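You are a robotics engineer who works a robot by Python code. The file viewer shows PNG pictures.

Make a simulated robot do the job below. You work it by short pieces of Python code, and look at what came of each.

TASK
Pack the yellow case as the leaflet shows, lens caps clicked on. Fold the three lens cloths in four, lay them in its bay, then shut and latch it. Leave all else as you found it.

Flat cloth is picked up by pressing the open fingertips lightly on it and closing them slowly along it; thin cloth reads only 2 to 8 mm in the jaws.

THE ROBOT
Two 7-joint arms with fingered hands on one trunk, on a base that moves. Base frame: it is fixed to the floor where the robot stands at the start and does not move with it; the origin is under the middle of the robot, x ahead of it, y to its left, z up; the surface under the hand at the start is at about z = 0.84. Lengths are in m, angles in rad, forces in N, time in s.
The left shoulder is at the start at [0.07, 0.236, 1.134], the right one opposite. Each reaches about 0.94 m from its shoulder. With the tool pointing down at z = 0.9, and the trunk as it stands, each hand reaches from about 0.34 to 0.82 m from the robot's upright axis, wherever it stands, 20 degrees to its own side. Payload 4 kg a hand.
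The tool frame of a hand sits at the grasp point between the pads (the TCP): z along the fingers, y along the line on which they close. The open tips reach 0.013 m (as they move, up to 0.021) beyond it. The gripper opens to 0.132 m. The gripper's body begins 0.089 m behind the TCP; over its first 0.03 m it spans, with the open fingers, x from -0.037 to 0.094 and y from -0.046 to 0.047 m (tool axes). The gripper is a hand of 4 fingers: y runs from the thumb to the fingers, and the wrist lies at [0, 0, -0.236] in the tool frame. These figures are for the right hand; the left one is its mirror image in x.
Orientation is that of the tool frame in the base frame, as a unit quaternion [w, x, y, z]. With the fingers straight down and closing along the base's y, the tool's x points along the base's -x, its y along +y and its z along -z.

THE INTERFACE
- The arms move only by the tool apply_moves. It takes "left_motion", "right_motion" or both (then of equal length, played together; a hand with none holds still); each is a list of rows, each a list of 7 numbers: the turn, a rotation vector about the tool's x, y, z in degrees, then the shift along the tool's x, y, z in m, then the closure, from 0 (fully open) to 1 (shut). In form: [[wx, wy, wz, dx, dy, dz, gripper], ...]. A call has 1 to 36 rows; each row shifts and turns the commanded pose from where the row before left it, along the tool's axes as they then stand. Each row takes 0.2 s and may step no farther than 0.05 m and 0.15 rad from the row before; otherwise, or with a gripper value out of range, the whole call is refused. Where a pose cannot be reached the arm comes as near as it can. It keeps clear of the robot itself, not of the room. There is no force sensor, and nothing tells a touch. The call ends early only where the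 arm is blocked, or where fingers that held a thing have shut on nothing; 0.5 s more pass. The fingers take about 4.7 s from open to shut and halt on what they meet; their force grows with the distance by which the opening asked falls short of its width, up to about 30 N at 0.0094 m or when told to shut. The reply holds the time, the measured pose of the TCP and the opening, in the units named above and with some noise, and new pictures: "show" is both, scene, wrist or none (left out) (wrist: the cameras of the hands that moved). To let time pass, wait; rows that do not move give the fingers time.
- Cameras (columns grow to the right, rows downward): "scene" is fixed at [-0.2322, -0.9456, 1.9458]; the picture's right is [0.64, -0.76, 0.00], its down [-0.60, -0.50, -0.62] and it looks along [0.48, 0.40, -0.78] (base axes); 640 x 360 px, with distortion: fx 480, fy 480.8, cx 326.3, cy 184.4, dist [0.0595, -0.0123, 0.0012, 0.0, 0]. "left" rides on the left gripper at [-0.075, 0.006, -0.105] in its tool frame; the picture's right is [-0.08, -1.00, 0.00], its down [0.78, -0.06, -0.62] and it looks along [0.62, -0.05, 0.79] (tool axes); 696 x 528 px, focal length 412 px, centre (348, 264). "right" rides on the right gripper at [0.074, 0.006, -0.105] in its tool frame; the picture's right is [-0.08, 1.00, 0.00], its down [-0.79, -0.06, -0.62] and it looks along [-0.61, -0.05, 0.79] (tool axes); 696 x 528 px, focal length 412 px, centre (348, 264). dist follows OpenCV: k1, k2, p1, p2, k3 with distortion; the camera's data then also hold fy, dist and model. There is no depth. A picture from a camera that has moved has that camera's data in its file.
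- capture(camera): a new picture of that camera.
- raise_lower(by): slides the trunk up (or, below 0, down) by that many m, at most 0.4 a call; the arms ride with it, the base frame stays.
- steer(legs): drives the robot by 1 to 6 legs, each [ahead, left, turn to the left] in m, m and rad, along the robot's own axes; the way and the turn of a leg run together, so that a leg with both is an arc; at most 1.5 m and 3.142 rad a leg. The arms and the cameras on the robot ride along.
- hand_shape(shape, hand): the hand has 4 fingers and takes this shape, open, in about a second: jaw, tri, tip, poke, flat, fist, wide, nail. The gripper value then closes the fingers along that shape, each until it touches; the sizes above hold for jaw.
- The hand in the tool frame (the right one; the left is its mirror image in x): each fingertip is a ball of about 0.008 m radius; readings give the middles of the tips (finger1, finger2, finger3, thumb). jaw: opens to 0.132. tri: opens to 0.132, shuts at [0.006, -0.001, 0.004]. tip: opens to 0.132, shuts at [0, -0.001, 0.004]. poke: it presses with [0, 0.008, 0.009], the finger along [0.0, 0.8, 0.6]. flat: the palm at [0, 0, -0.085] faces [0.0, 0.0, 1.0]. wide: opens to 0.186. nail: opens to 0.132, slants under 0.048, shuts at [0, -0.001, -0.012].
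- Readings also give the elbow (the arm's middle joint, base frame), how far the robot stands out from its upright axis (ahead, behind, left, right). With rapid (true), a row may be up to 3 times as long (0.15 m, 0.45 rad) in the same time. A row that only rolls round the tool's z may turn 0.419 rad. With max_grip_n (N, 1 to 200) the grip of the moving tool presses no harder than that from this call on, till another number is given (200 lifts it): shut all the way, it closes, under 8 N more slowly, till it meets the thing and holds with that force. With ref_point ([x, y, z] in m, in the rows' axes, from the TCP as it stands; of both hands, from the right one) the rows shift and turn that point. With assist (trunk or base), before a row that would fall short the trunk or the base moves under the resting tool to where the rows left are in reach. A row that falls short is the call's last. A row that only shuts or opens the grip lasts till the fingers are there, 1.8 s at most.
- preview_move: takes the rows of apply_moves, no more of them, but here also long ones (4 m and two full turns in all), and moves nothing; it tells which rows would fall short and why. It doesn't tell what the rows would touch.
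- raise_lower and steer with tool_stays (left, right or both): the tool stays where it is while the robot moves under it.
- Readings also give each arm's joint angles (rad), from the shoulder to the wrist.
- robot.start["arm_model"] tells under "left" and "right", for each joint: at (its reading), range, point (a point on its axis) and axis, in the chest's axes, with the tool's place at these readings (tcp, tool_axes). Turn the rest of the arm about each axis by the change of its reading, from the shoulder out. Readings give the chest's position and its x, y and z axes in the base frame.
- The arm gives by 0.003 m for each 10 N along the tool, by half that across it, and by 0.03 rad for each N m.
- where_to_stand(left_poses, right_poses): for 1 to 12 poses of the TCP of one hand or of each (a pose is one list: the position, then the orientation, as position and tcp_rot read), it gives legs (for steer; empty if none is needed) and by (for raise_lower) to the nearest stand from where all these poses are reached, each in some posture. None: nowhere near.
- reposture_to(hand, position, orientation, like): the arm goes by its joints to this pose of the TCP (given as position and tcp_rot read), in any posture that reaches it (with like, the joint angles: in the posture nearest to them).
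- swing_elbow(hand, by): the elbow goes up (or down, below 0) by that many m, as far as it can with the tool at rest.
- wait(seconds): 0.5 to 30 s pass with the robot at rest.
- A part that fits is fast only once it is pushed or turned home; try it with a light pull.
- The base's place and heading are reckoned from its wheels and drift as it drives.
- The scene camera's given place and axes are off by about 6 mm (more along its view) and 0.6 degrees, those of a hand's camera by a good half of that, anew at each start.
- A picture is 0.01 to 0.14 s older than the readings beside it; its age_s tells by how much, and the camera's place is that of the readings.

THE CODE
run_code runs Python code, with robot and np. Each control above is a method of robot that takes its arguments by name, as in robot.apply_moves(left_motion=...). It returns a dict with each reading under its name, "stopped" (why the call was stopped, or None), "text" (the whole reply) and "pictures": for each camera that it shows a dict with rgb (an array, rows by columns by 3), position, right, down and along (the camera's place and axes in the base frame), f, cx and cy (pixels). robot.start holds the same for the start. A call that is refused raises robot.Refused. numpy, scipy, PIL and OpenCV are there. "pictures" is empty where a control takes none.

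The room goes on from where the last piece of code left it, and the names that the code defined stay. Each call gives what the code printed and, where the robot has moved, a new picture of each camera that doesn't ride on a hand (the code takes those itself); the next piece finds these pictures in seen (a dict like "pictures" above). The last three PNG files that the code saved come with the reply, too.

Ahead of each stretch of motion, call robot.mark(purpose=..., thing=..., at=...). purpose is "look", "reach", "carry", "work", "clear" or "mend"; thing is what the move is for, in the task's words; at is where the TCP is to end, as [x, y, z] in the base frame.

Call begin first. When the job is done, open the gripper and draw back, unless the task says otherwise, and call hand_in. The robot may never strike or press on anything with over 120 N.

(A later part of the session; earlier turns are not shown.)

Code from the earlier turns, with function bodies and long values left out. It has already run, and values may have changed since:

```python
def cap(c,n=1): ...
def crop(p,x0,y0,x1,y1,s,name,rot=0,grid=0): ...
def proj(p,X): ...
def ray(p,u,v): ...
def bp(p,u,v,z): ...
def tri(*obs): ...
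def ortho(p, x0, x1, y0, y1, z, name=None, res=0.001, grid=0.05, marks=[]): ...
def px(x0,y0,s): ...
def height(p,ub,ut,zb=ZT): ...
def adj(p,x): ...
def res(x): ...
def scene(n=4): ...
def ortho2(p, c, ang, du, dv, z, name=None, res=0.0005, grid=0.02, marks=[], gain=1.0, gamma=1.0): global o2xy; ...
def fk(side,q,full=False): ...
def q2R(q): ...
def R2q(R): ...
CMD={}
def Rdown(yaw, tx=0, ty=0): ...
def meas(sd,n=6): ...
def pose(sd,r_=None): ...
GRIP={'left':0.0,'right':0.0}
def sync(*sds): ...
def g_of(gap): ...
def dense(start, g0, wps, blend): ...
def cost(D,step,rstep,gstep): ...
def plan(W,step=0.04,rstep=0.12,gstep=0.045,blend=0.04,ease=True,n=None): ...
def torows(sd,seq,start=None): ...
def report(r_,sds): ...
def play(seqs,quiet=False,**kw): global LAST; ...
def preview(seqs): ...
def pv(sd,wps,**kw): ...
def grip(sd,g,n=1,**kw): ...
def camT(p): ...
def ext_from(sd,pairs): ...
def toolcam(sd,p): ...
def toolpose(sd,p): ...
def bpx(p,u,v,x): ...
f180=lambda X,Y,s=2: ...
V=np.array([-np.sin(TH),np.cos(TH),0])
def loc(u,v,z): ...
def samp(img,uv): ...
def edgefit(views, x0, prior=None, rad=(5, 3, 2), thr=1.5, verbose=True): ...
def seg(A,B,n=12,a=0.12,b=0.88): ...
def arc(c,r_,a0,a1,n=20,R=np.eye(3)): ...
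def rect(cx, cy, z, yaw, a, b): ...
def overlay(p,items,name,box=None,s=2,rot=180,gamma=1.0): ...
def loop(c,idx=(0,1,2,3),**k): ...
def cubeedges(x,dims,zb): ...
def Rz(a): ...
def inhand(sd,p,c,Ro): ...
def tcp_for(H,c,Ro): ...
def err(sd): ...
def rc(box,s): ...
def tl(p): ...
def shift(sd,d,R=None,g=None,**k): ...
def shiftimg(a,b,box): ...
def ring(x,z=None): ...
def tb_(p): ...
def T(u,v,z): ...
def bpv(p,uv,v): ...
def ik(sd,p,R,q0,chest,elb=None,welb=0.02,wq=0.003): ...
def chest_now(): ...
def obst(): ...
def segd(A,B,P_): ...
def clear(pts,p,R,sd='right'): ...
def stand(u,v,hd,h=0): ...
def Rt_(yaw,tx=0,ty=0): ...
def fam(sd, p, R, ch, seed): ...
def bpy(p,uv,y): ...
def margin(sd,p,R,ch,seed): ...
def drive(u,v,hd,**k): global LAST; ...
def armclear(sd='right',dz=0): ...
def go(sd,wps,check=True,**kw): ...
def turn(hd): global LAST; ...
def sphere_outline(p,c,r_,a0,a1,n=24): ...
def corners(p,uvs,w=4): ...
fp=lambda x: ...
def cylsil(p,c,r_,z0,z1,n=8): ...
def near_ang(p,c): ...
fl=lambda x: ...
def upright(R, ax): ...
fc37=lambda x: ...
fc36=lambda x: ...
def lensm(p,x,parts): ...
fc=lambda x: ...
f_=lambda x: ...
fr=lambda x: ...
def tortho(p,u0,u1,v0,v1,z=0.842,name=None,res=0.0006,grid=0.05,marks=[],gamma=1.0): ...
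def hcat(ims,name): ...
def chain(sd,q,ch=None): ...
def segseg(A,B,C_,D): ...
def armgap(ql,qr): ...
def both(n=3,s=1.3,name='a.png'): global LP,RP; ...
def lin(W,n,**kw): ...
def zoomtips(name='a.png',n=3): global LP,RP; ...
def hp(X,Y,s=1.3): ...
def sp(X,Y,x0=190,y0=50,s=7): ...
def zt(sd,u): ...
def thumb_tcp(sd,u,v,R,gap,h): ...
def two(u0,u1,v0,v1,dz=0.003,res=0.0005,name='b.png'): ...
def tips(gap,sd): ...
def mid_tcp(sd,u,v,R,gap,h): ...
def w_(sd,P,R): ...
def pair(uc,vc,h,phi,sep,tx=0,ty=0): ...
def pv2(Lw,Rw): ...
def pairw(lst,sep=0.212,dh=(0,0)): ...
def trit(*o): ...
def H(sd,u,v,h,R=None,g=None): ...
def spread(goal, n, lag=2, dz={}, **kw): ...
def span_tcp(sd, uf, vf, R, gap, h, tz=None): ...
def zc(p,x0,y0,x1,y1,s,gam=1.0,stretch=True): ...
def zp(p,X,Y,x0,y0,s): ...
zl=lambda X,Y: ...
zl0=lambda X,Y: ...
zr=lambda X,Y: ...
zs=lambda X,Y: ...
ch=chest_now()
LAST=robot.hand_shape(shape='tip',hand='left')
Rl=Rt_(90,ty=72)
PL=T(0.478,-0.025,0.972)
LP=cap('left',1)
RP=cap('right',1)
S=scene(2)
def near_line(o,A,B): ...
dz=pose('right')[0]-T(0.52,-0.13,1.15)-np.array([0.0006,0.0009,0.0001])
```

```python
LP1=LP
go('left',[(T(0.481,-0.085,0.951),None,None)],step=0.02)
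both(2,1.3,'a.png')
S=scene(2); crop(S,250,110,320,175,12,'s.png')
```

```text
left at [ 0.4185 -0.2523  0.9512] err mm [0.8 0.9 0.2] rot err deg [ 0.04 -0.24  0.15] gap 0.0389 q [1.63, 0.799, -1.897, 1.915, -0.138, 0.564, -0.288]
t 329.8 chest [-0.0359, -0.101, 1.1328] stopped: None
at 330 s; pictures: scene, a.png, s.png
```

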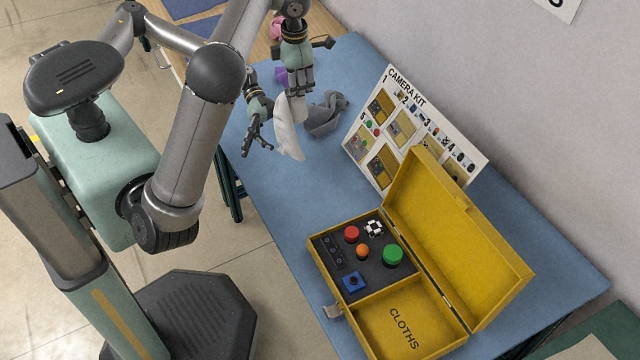

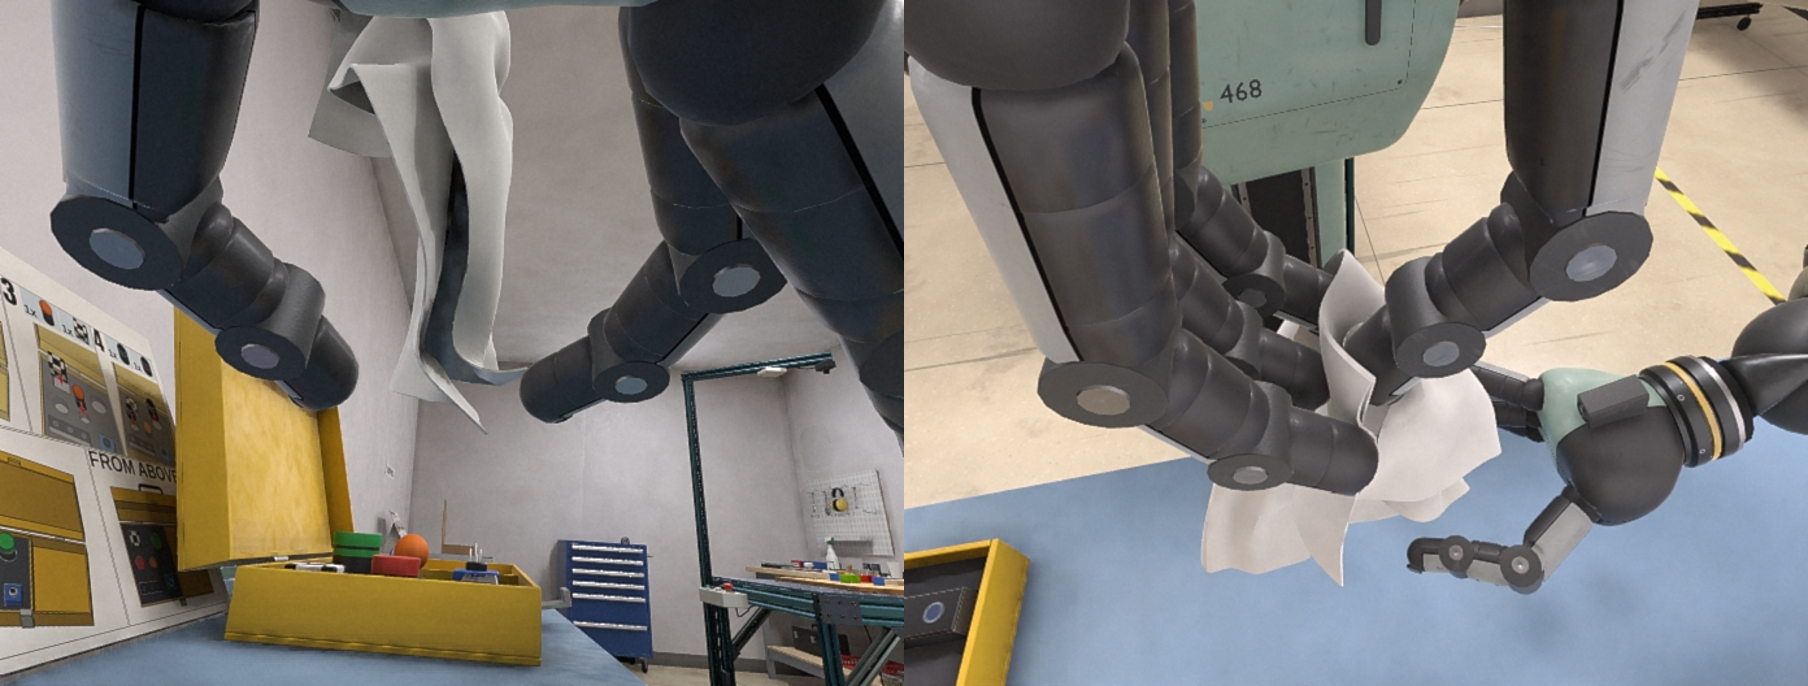

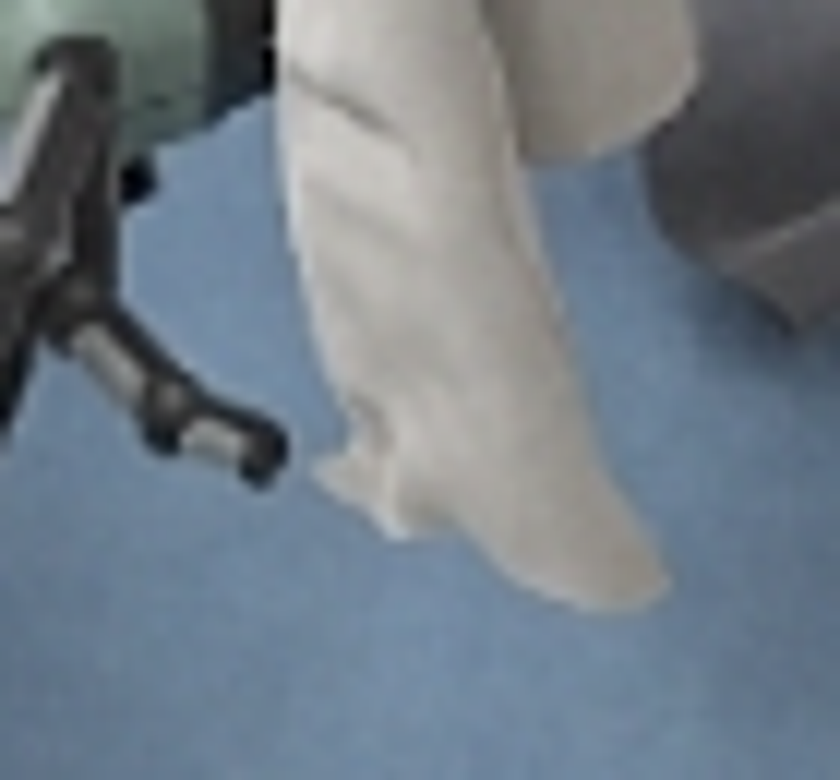

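```python
o1=lambda X,Y: zp(LP1,X,Y,270,270,7)
print(trit(o1(640,932),hp(486,433)))
print(trit(o1(378,650),hp(418,355)), trit(o1(810,615),hp(528,368)))
print(trit(o1(238,615),hp(389,390)))
zc(LP,270,220,420,360,7,1.0).save('a.png')
```

```text
(array([ 0.471 , -0.0954,  0.9379]), array([0.0003, 0.0003]))
(array([ 0.4882, -0.0807,  0.9527]), array([0.0004, 0.0004])) (array([ 0.4598, -0.1099,  0.9604]), array([0.0001, 0.0001]))
(array([ 0.5068, -0.1553,  0.9628]), array([0., 0.]))
at 330 s; pictures: a.png
```

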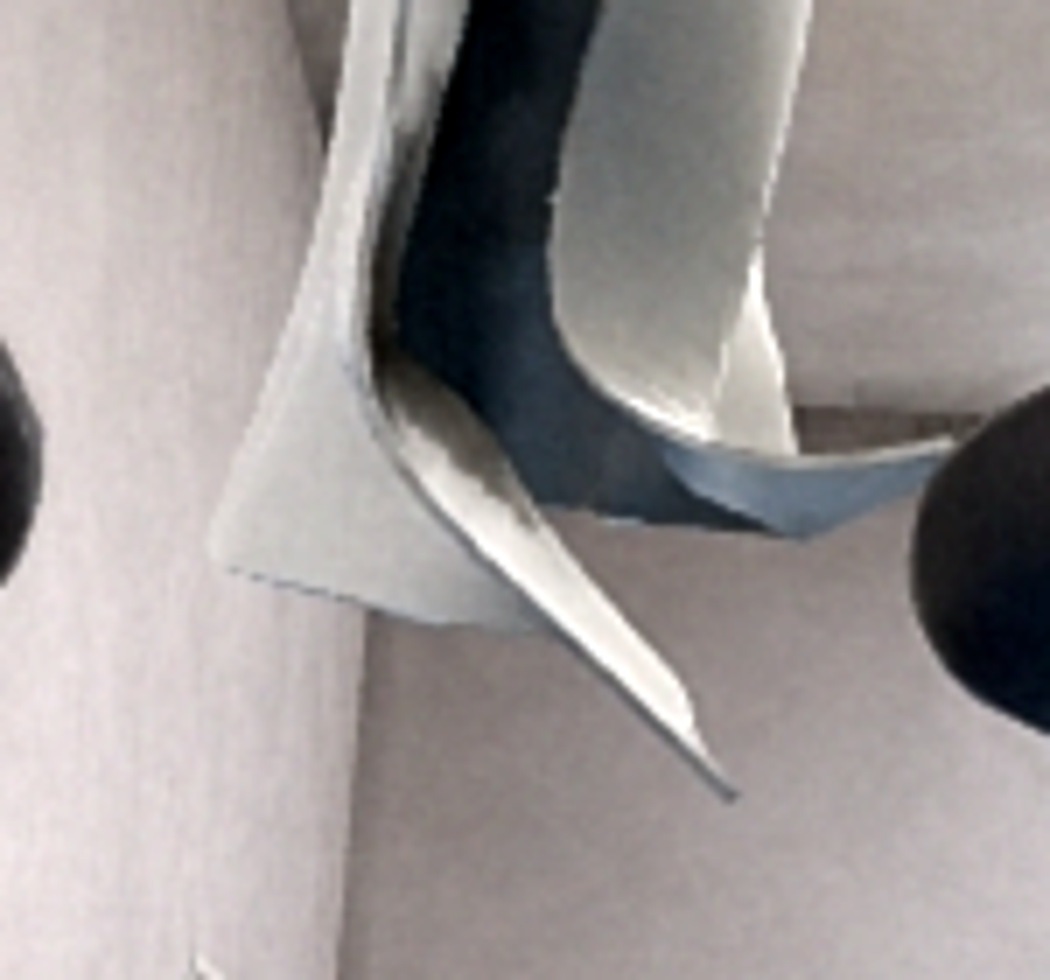

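```python
robot.mark(purpose='reach',thing='white lens cloth',at=[float(x) for x in T(0.487,-0.099,0.96)])
go('left',[(T(0.483,-0.098,0.946),None,g_of(0.034)),(T(0.486,-0.098,0.949),None,g_of(0.014))],step=0.01,gstep=0.03,blend=0.003)
zoomtips(n=1)
print(LAST['left_fingertips'])
```

```text
left at [ 0.4187 -0.2662  0.9482] err mm [ 1.   0.9 -0.8] rot err deg [ 0.13 -0.22  0.02] gap 0.0142 q [1.614, 0.763, -1.887, 1.894, -0.136, 0.546, -0.283]
t 332.4 chest [-0.0359, -0.1011, 1.1327] stopped: None
[[-0.0227, 0.0982, -0.008], [-0.0011, 0.0152, 0.0053], [0.0228, 0.0984, -0.0089], [0.0001, -0.0167, 0.0027]]
at 332 s; pictures: scene, a.png
```

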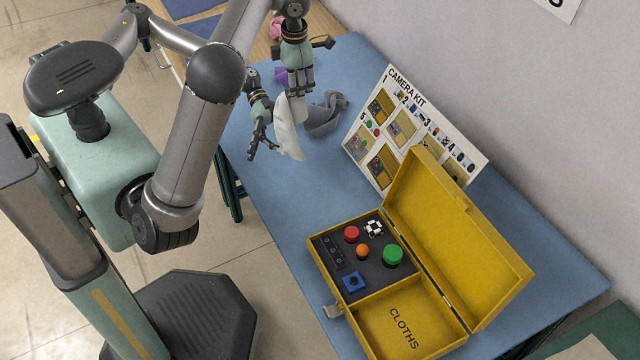

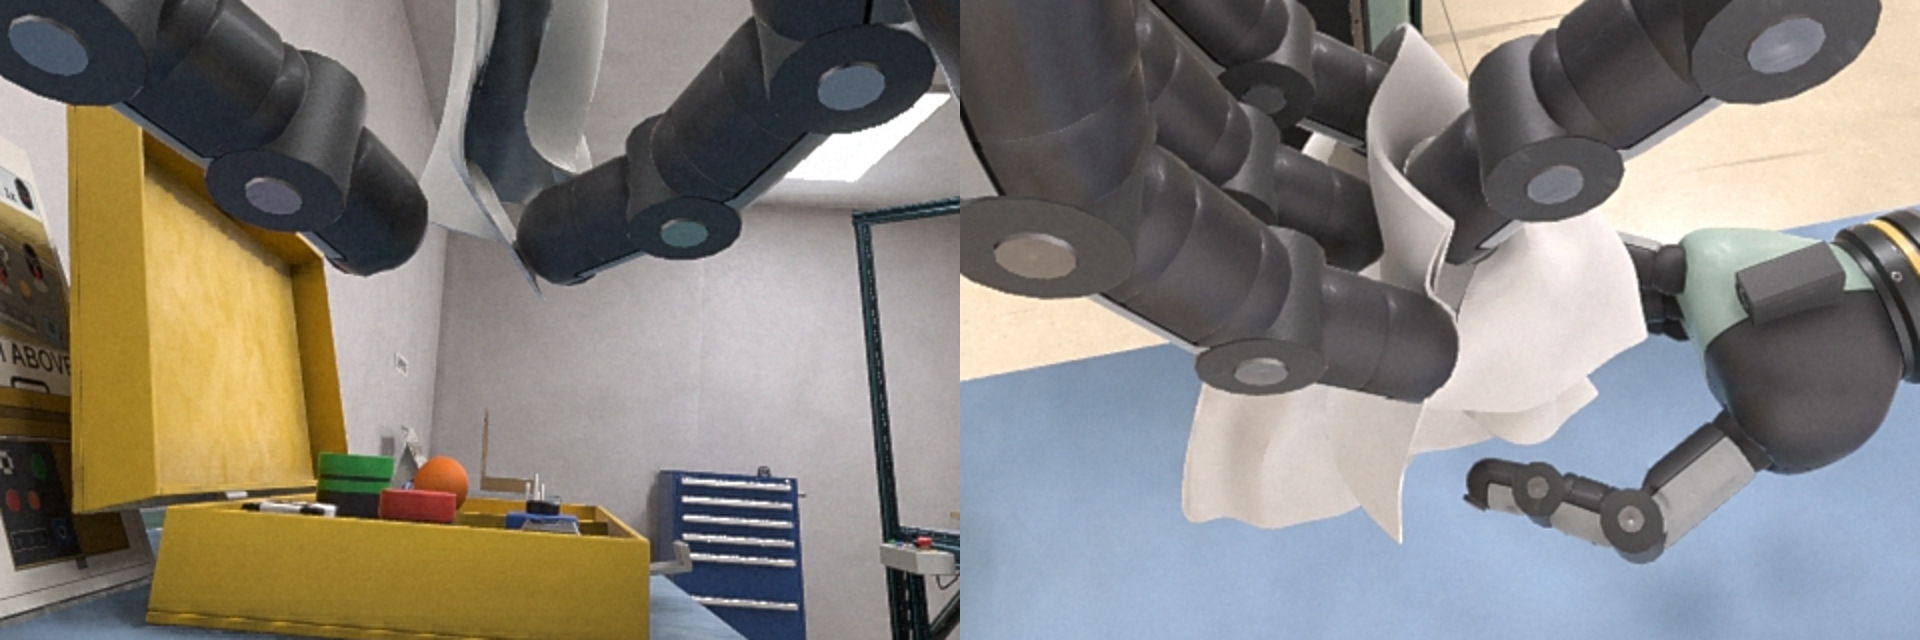

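```python
robot.mark(purpose='work',thing='white lens cloth',at=[float(x) for x in T(0.488,-0.101,0.961)])
lin({'left':(T(0.488,-0.101,0.961),None,None)},2,quiet=True)
lin({'left':(None,None,1.0)},1,max_grip_n=10)
zoomtips(n=1)
print(LAST['left_fingertips'])
```

```text
left at [ 0.4192 -0.2698  0.9608] err mm [ 0.8  0.8 -0.2] rot err deg [ 0.04 -0.24  0.15] gap 0.0 q [1.63, 0.759, -1.868, 1.897, -0.147, 0.546, -0.26]
t 335.3 chest [-0.0359, -0.1011, 1.1327] stopped: None
[[-0.0229, 0.0915, -0.0029], [-0.0001, 0.0075, 0.0069], [0.0229, 0.0927, -0.0041], [0.0002, -0.0093, 0.005]]
at 335 s; pictures: scene, a.png
```

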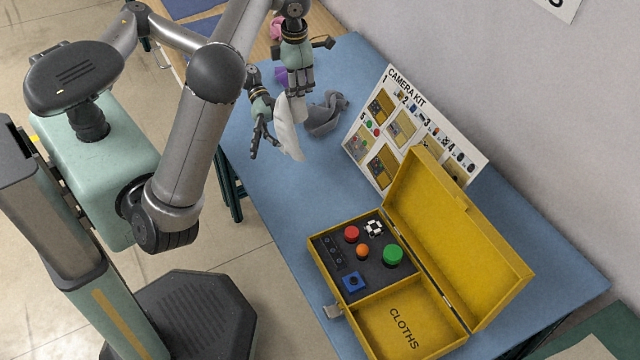

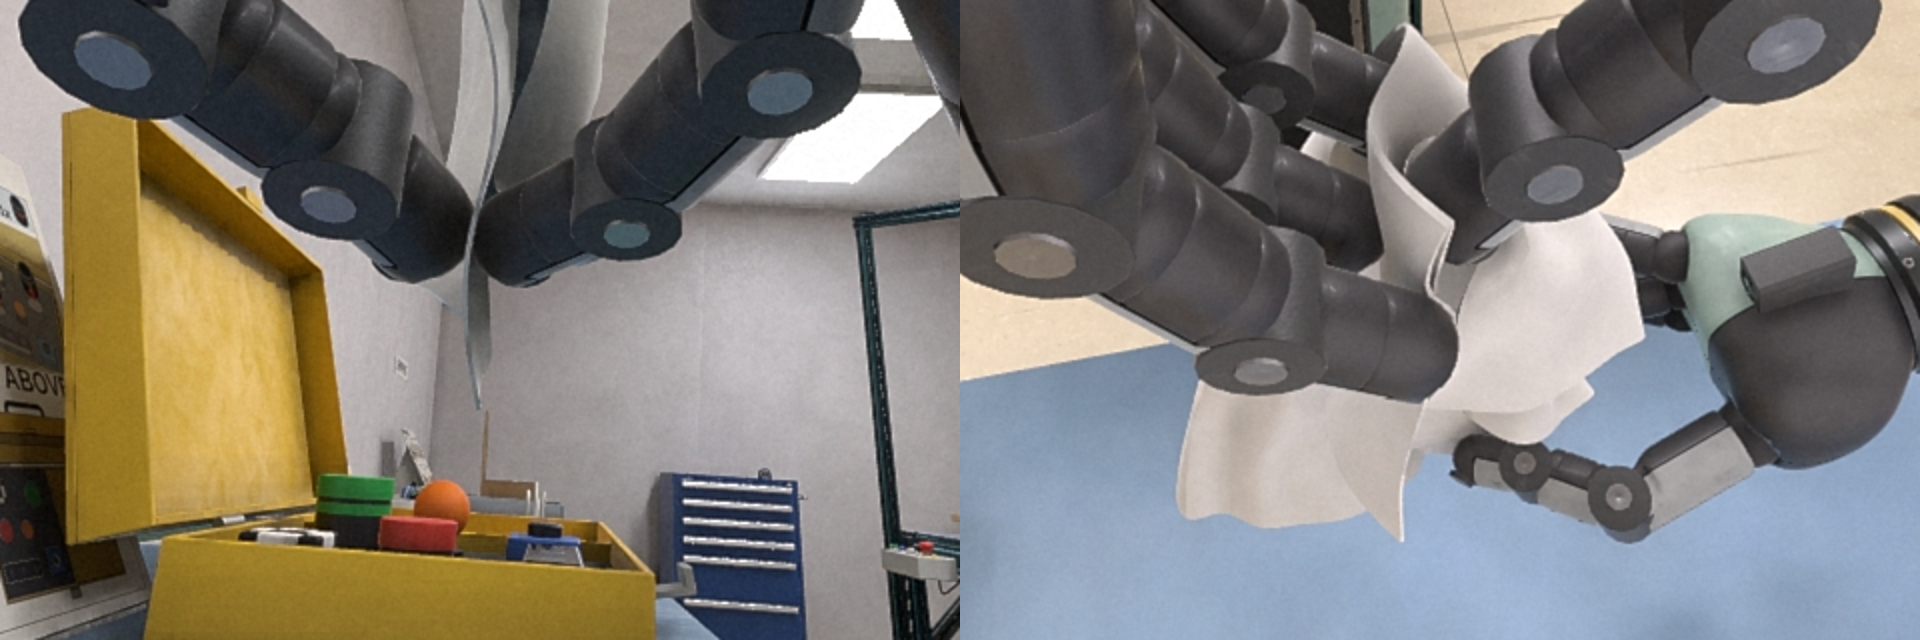

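```python
def lift(by):
    global LAST
    LAST=robot.raise_lower(by=by)
    for sd in ['left','right']: sync(sd)
    print('trunk',LAST['stopped'],LAST['chest position'],[np.round(tb_(CMD[s_][0]),3) for s_ in ['left','right']])
robot.mark(purpose='mend',thing='white lens cloth',at=[float(x) for x in T(0.50,0.0,1.215)])
lift(0.10)
Lw=[(T(0.492,-0.04,1.12),Rt_(90,ty=45),None),(T(0.50,0.0,1.215),Rt_(90,ty=0),None)]
Rw=[(T(0.52,-0.18,1.24),Rt_(150),None),(T(0.51,-0.17,1.10),Rt_(115,ty=-10),None)]
go(None,(Lw,Rw),step=0.03)
both(1,1.3,'a.png')
S=scene(1); crop(S,200,20,400,200,5,'s.png')
```

```text
trunk None [-0.0351, -0.1014, 1.2335] [array([ 0.489, -0.1  ,  1.06 ]), array([ 0.521, -0.129,  1.269])]
left at [ 0.4655 -0.1815  1.216 ] err mm [-0.7 -0.7  1. ] rot err deg [ 0.06  0.32 -0.1 ] gap 0.0 q [2.597, 0.077, -2.197, 1.508, -1.148, 1.047, -0.396]
right at [ 0.4132 -0.3433  1.1005] err mm [-0.8 -0.4  0.5] rot err deg [-0.23 -0.15  0.08] gap 0.0041 q [2.347, 0.586, -2.089, 1.873, -1.162, 0.686, -0.56]
t 341.6 chest [-0.0358, -0.1024, 1.2332] stopped: None
at 343 s; pictures: scene, a.png, s.png
```

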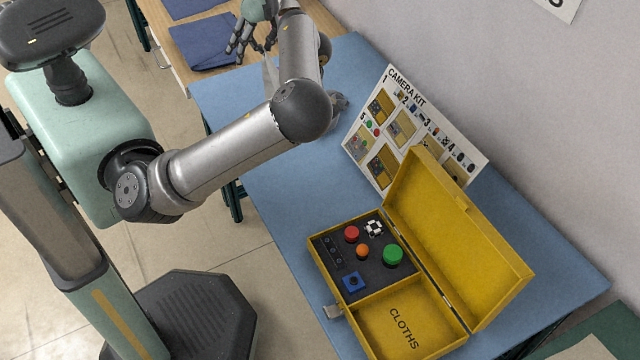

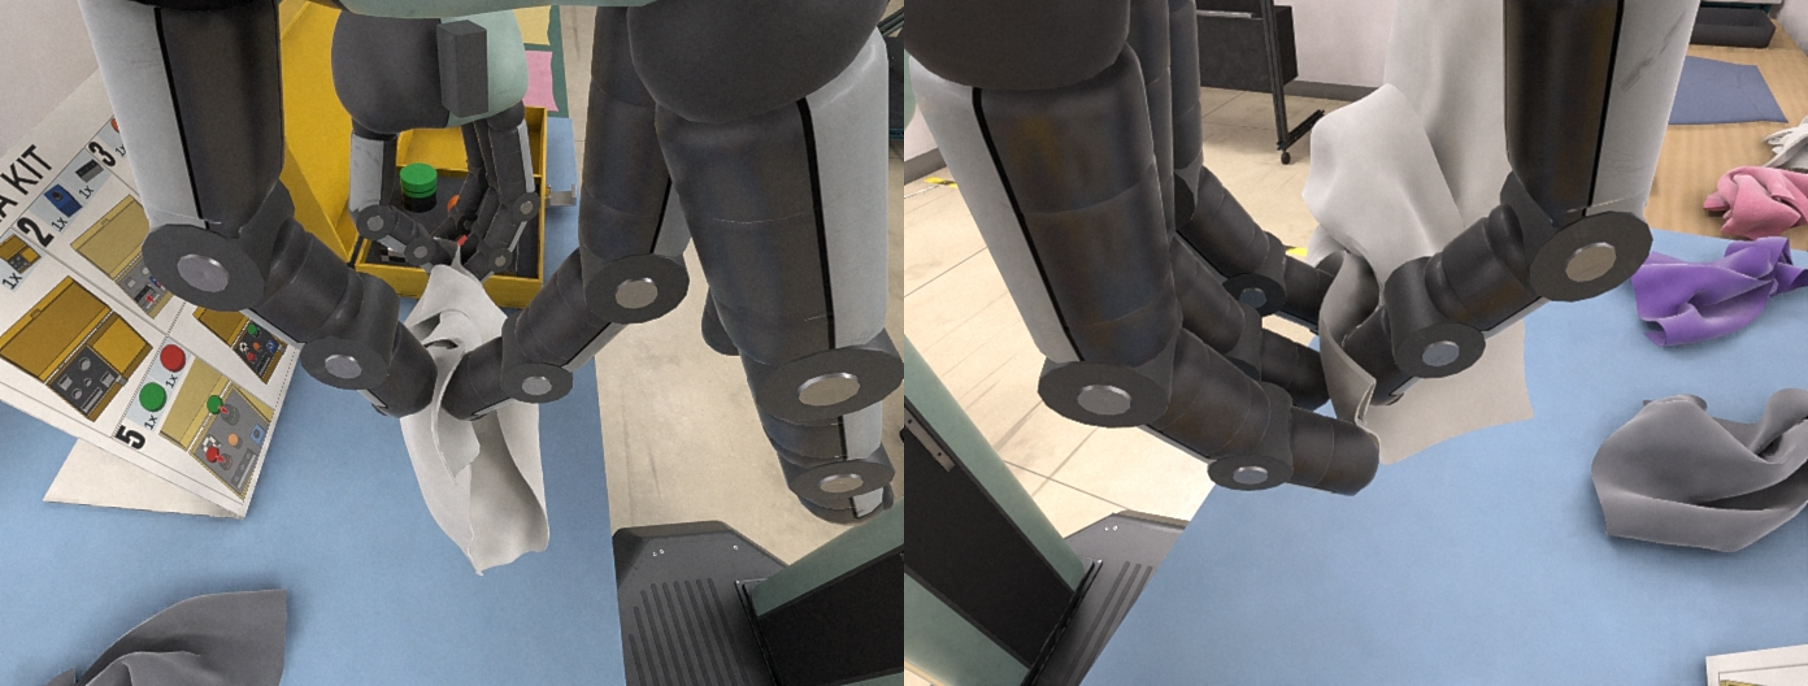

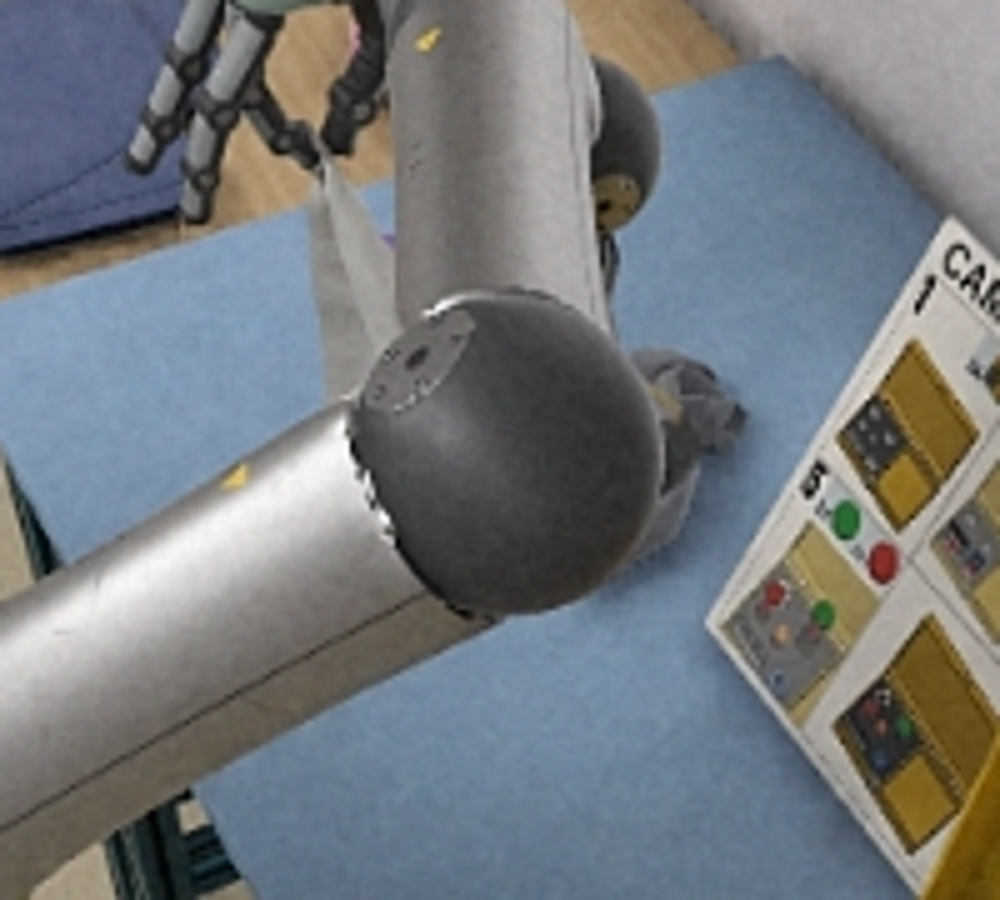

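```python
robot.mark(purpose='reach',thing='white lens cloth',at=[float(x) for x in T(0.50,-0.17,1.03)])
LAST=robot.hand_shape(shape='tip',hand='right'); GRIP['right']=0.0
go('right',[(T(0.50,-0.185,1.04),Rt_(90,ty=-58),g_of(0.045))],step=0.03,gstep=0.06,max_grip_n=10)
both(1,1.3,'a.png')
S=scene(1); crop(S,200,20,400,200,5,'s.png')
```

```text
right at [ 0.3979 -0.3538  1.0409] err mm [-1.4 -0.5  0.9] rot err deg [ 0.09  0.06 -0.01] gap 0.0478 q [1.906, 1.314, -2.023, 2.112, -0.508, 0.531, -0.372]
t 347.9 chest [-0.0366, -0.1035, 1.2334] stopped: None
at 351 s; pictures: scene, a.png, s.png
```

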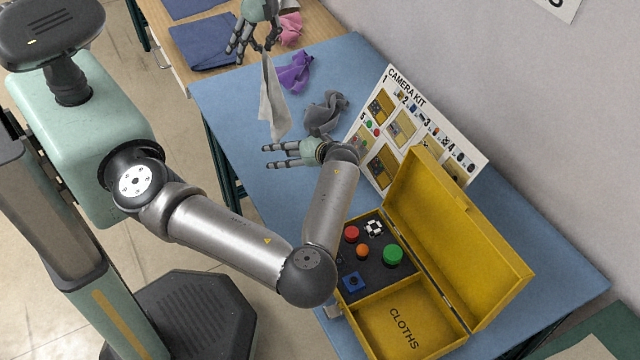

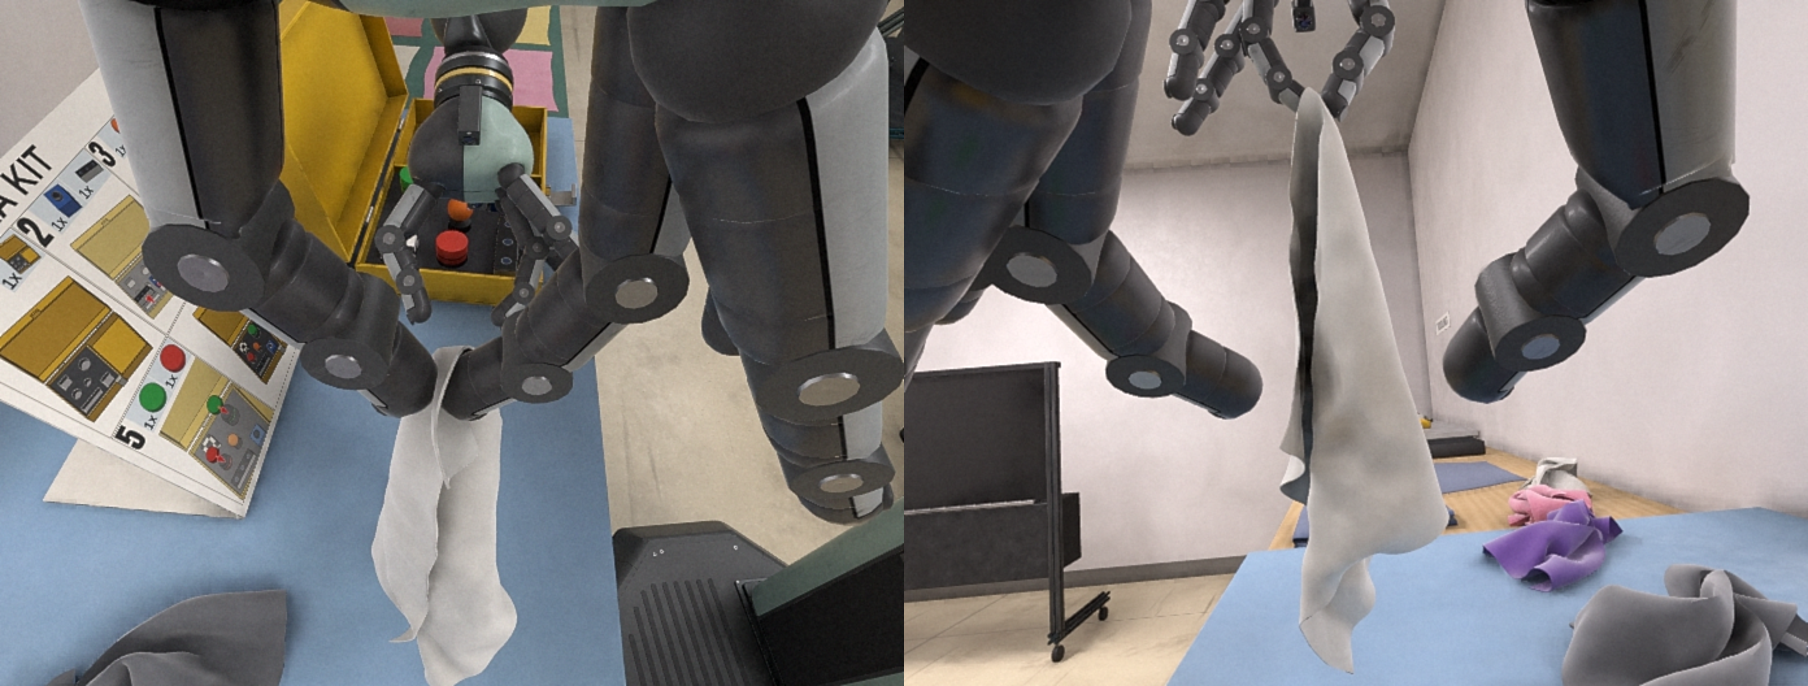

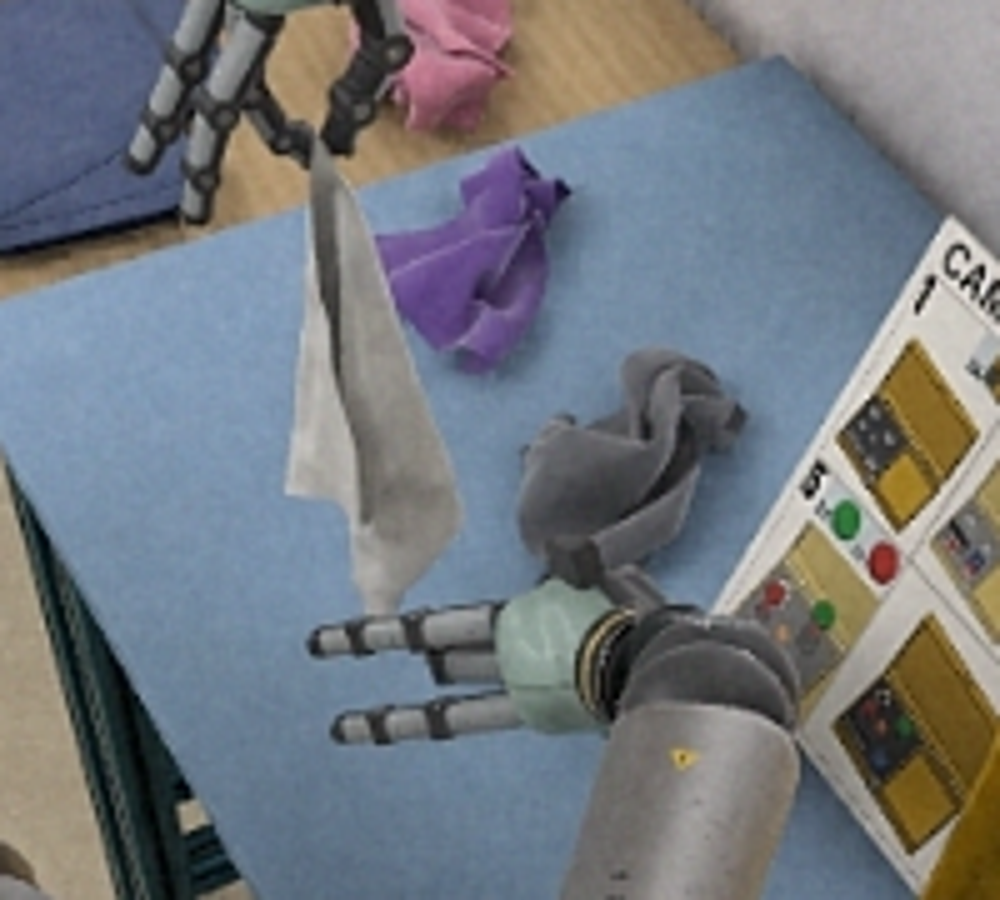

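```python
LP=cap('left',3);RP=cap('right',3); S=scene(3)
a=zc(RP,255,50,445,290,4.4,1.2); b=zc(RP,270,300,440,528,4.6,1.2)
hcat([a,b],'a.png')
zc(LP,250,250,420,528,3.8,1.3).save('b.png')
crop(S,245,45,305,150,10,'s.png')
```

```text
at 352 s; pictures: a.png, b.png, s.png
```

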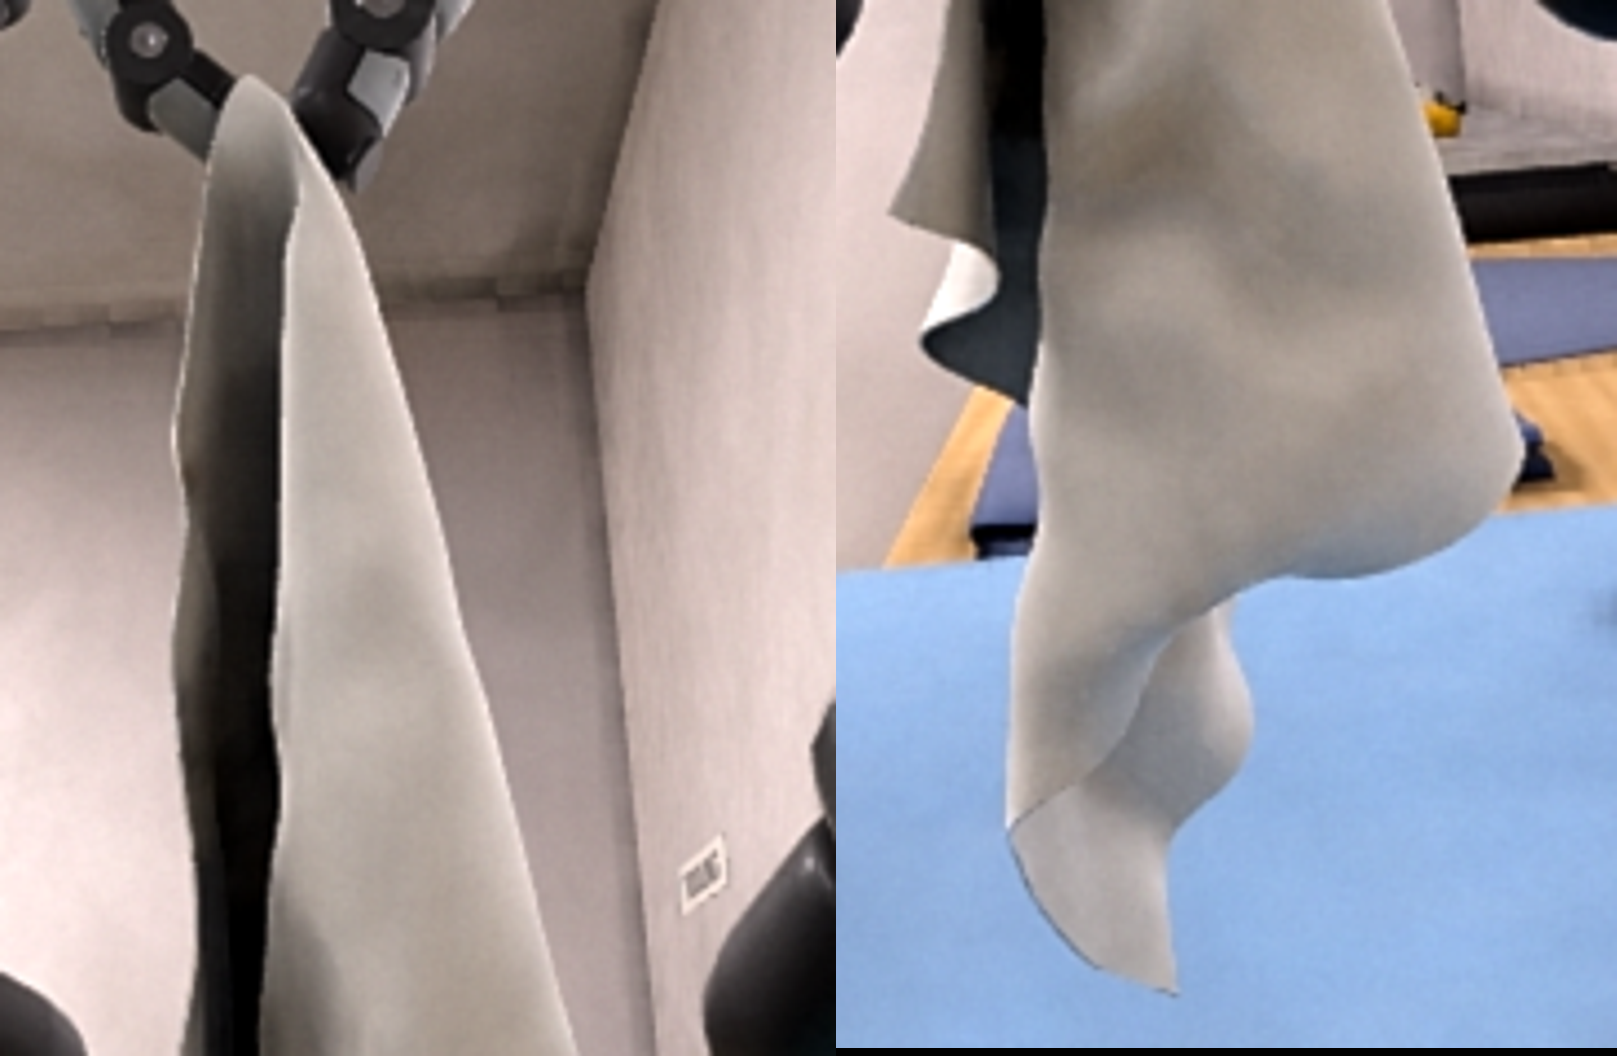

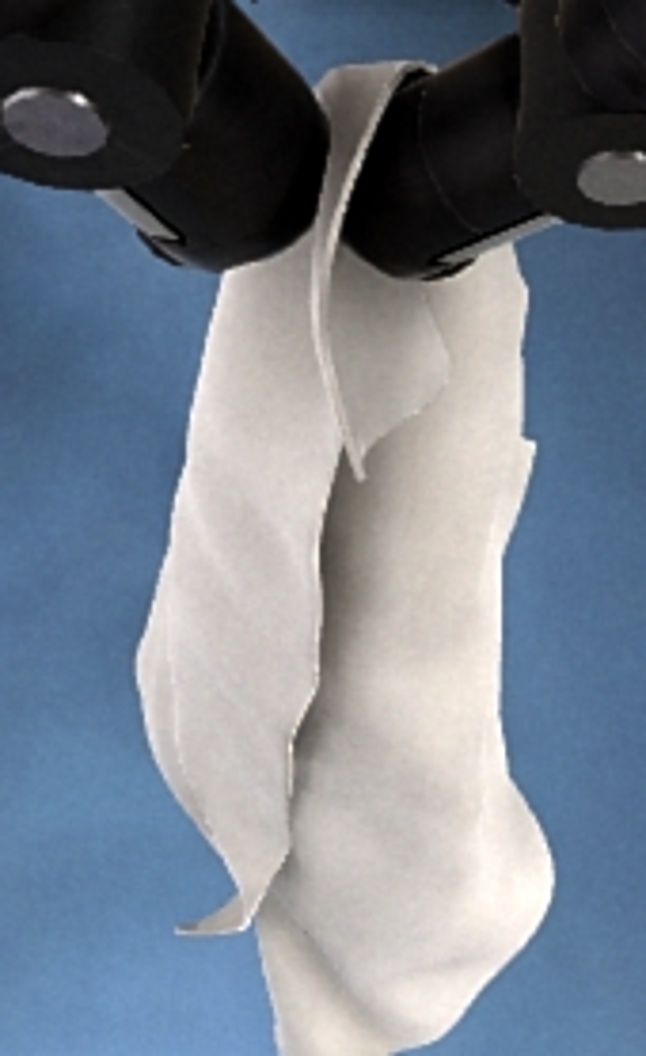

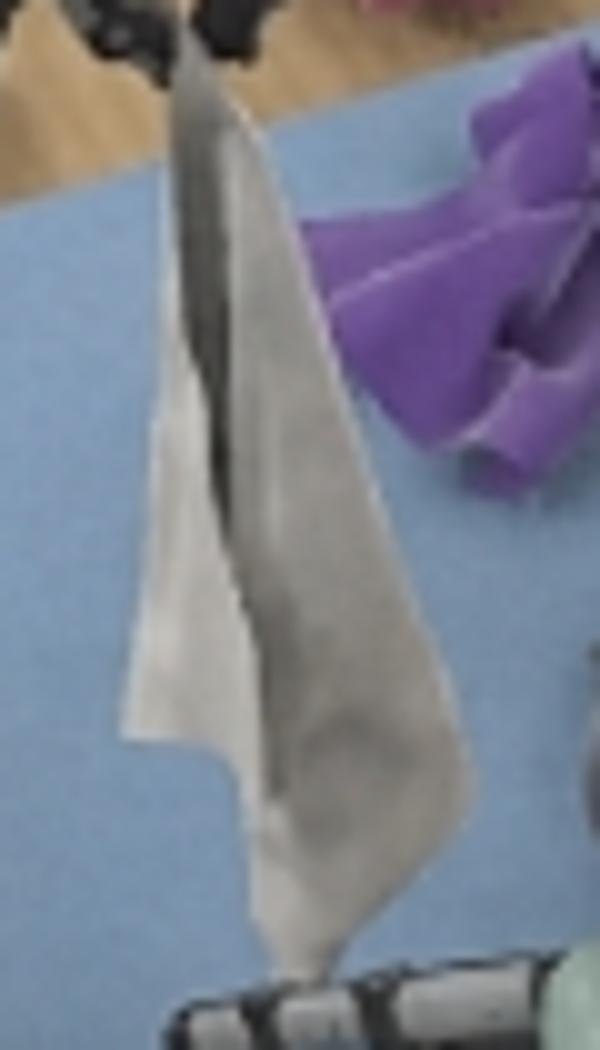

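```python
zr2=lambda X,Y: zp(RP,X-836,Y,270,300,4.6); zr1=lambda X,Y: zp(RP,X,Y,255,50,4.4); zl=lambda X,Y: zp(LP,X,Y,250,250,3.8); zs=lambda X,Y: sp(X,Y,245,45,10)
print(trit(zr2(890,213),zs(122,740)),trit(zr2(890,213),zl(535,440)))
print('hem bend',trit(zr2(997,275),zs(225,755)), 'flute',trit(zr2(922,343),zl(552,880)))
def epi(o,P2,zs_,pf):
    # points along a ray, projected in another picture
    p,u,v=o
    for z in zs_:
        X=bp(p,u,v,z); q=proj(P2,X); print(np.round(tb_(X),3),np.round(pf(np.ravel(q)),0))
print('edge up'); 
c=np.array(RP['position'])
for X,Y,f in [(930,100,zr2),(950,0,zr2),(195,900,zr1)]:
    p,u,v=f(X,Y); d=bp(p,u,v,c[2]+0.1)-c; d/=np.linalg.norm(d)
    out=[]
    for vv in [-0.05,-0.035,-0.02,-0.005,0.01]:
        t=(vv-c@V)/(d@V); P=c+t*d; q=np.ravel(proj(S,P)); ql=np.ravel(proj(LP,P))
        out.append((np.round(tb_(P),3).tolist(),np.round([(q[0]+0.5-245)*10,(q[1]+0.5-45)*10]).tolist(),np.round([(695-ql[0]-250+0.5)*3.8,(527-ql[1]-250+0.5)*3.8]).tolist()))
    print(out)
```

```text
(array([ 0.4543, -0.0098,  1.0062]), array([0.0028, 0.0028])) (array([ 0.4665, -0.0687,  1.0121]), array([0.0028, 0.0028]))
hem bend (array([ 0.4753, -0.0243,  0.9992]), array([0.0015, 0.0015])) flute (array([0.4608, 0.0091, 0.9841]), array([0.002, 0.002]))
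edge up
[([0.468, -0.05, 1.026], [228.0, 755.0], [548.0, 498.0]), ([0.466, -0.035, 1.025], [200.0, 724.0], [555.0, 575.0]), ([0.465, -0.02, 1.025], [173.0, 694.0], [562.0, 657.0]), ([0.464, -0.005, 1.025], [146.0, 664.0], [570.0, 744.0]), ([0.462, 0.01, 1.024], [119.0, 634.0], [578.0, 837.0])]
[([0.471, -0.05, 1.039], [235.0, 714.0], [536.0, 468.0]), ([0.47, -0.035, 1.04], [208.0, 681.0], [542.0, 545.0]), ([0.469, -0.02, 1.04], [181.0, 649.0], [549.0, 628.0]), ([0.468, -0.005, 1.04], [154.0, 616.0], [555.0, 717.0]), ([0.466, 0.01, 1.041], [128.0, 584.0], [563.0, 812.0])]
[([0.476, -0.05, 1.068], [242.0, 629.0], [524.0, 398.0]), ([0.475, -0.035, 1.07], [215.0, 591.0], [530.0, 475.0]), ([0.474, -0.02, 1.072], [188.0, 554.0], [535.0, 559.0]), ([0.473, -0.005, 1.074], [161.0, 516.0], [542.0, 650.0]), ([0.472, 0.01, 1.076], [134.0, 479.0], [548.0, 750.0])]
at 352 s; pictures: none, as the robot has not moved
```

```python
RP1=RP
Rr=Rt_(90,ty=-72)
robot.mark(purpose='reach',thing='white lens cloth',at=[float(x) for x in T(0.472,-0.048,1.027)])
go('right',[(T(0.471,-0.095,1.034),Rr,g_of(0.02))],step=0.025)
both(2,1.3,'a.png')
zc(RP,240,150,440,400,4.2,1.1).save('b.png')
```

```text
right at [ 0.4046 -0.2582  1.035 ] err mm [-0.2  0.7  1. ] rot err deg [0.09 0.21 0.06] gap 0.0197 q [1.681, 1.189, -2.04, 2.18, -0.093, 0.372, -0.33]
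t 354.1 chest [-0.0364, -0.1032, 1.2334] stopped: None
at 354 s; pictures: scene, a.png, b.png
```

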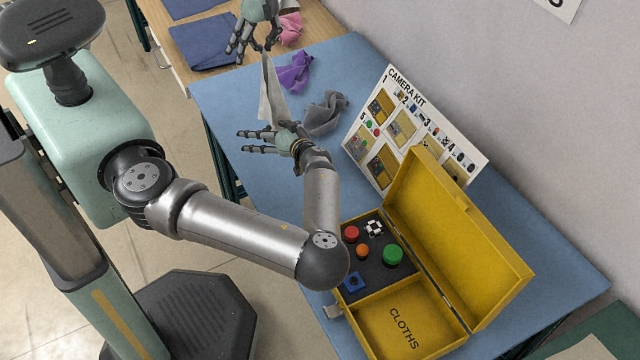

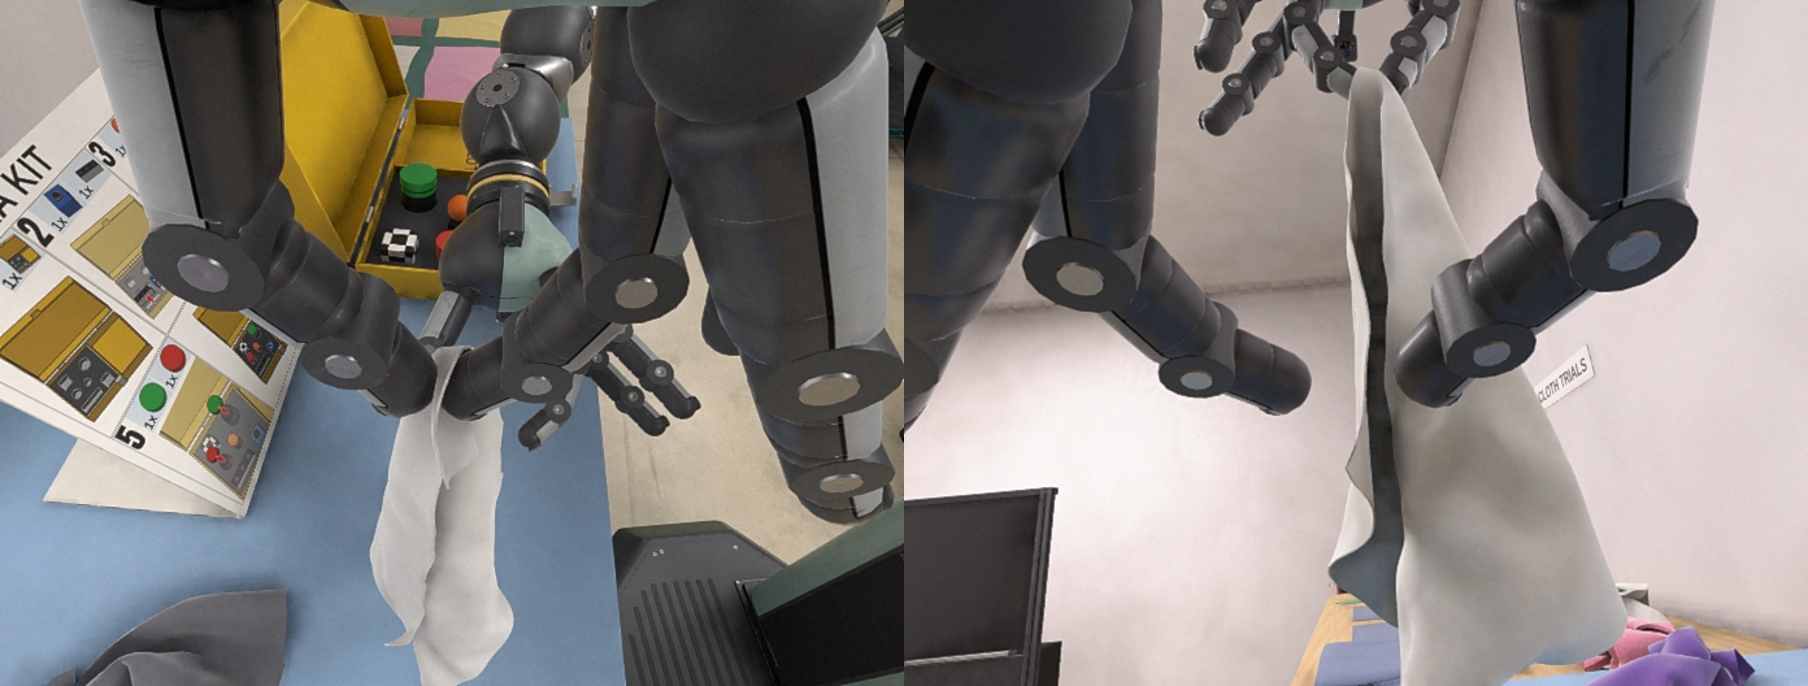

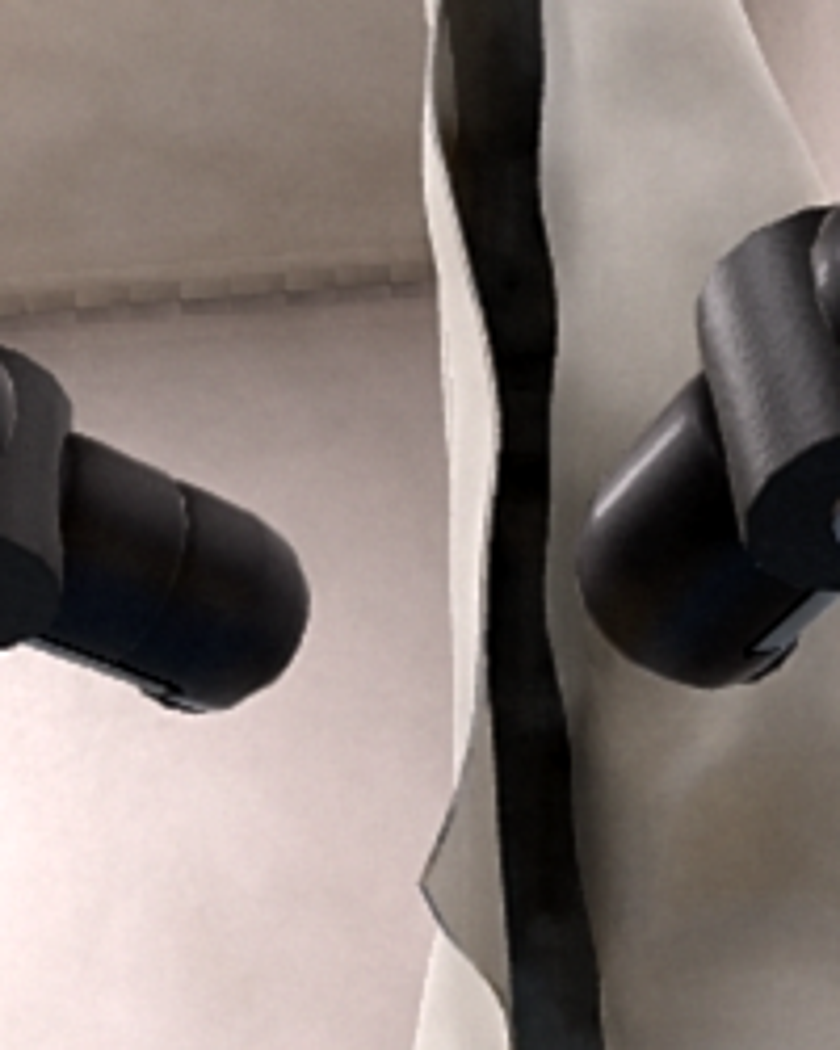

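```python
o1=lambda X,Y: zp(RP1,X-836,Y,270,300,4.6); o2=lambda X,Y: zp(RP,X,Y,240,150,4.2)
print(trit(o1(890,213),o2(421,882)))
print(trit(o1(997,275),hp(1373,530)), trit(o1(922,343),hp(1330,570)))
print(trit(o1(1010,828),hp(1400,686)))
p,R=pose('right'); print([np.round(tb_(p+R@np.array(t)),3) for t in LAST['right_fingertips']])
```

```text
(array([ 0.4658, -0.0808,  1.013 ]), array([0.0008, 0.0008]))
(array([ 0.4746, -0.0271,  0.9983]), array([0.0006, 0.0006])) (array([0.4593, 0.0046, 0.985 ]), array([0., 0.]))
(array([ 0.4751, -0.1495,  0.9747]), array([0.008, 0.008]))
[array([ 0.369, -0.112,  1.017]), array([ 0.452, -0.09 ,  1.033]), array([ 0.367, -0.099,  1.061]), array([ 0.491, -0.091,  1.034])]
at 354 s; pictures: none, as the robot has not moved
```

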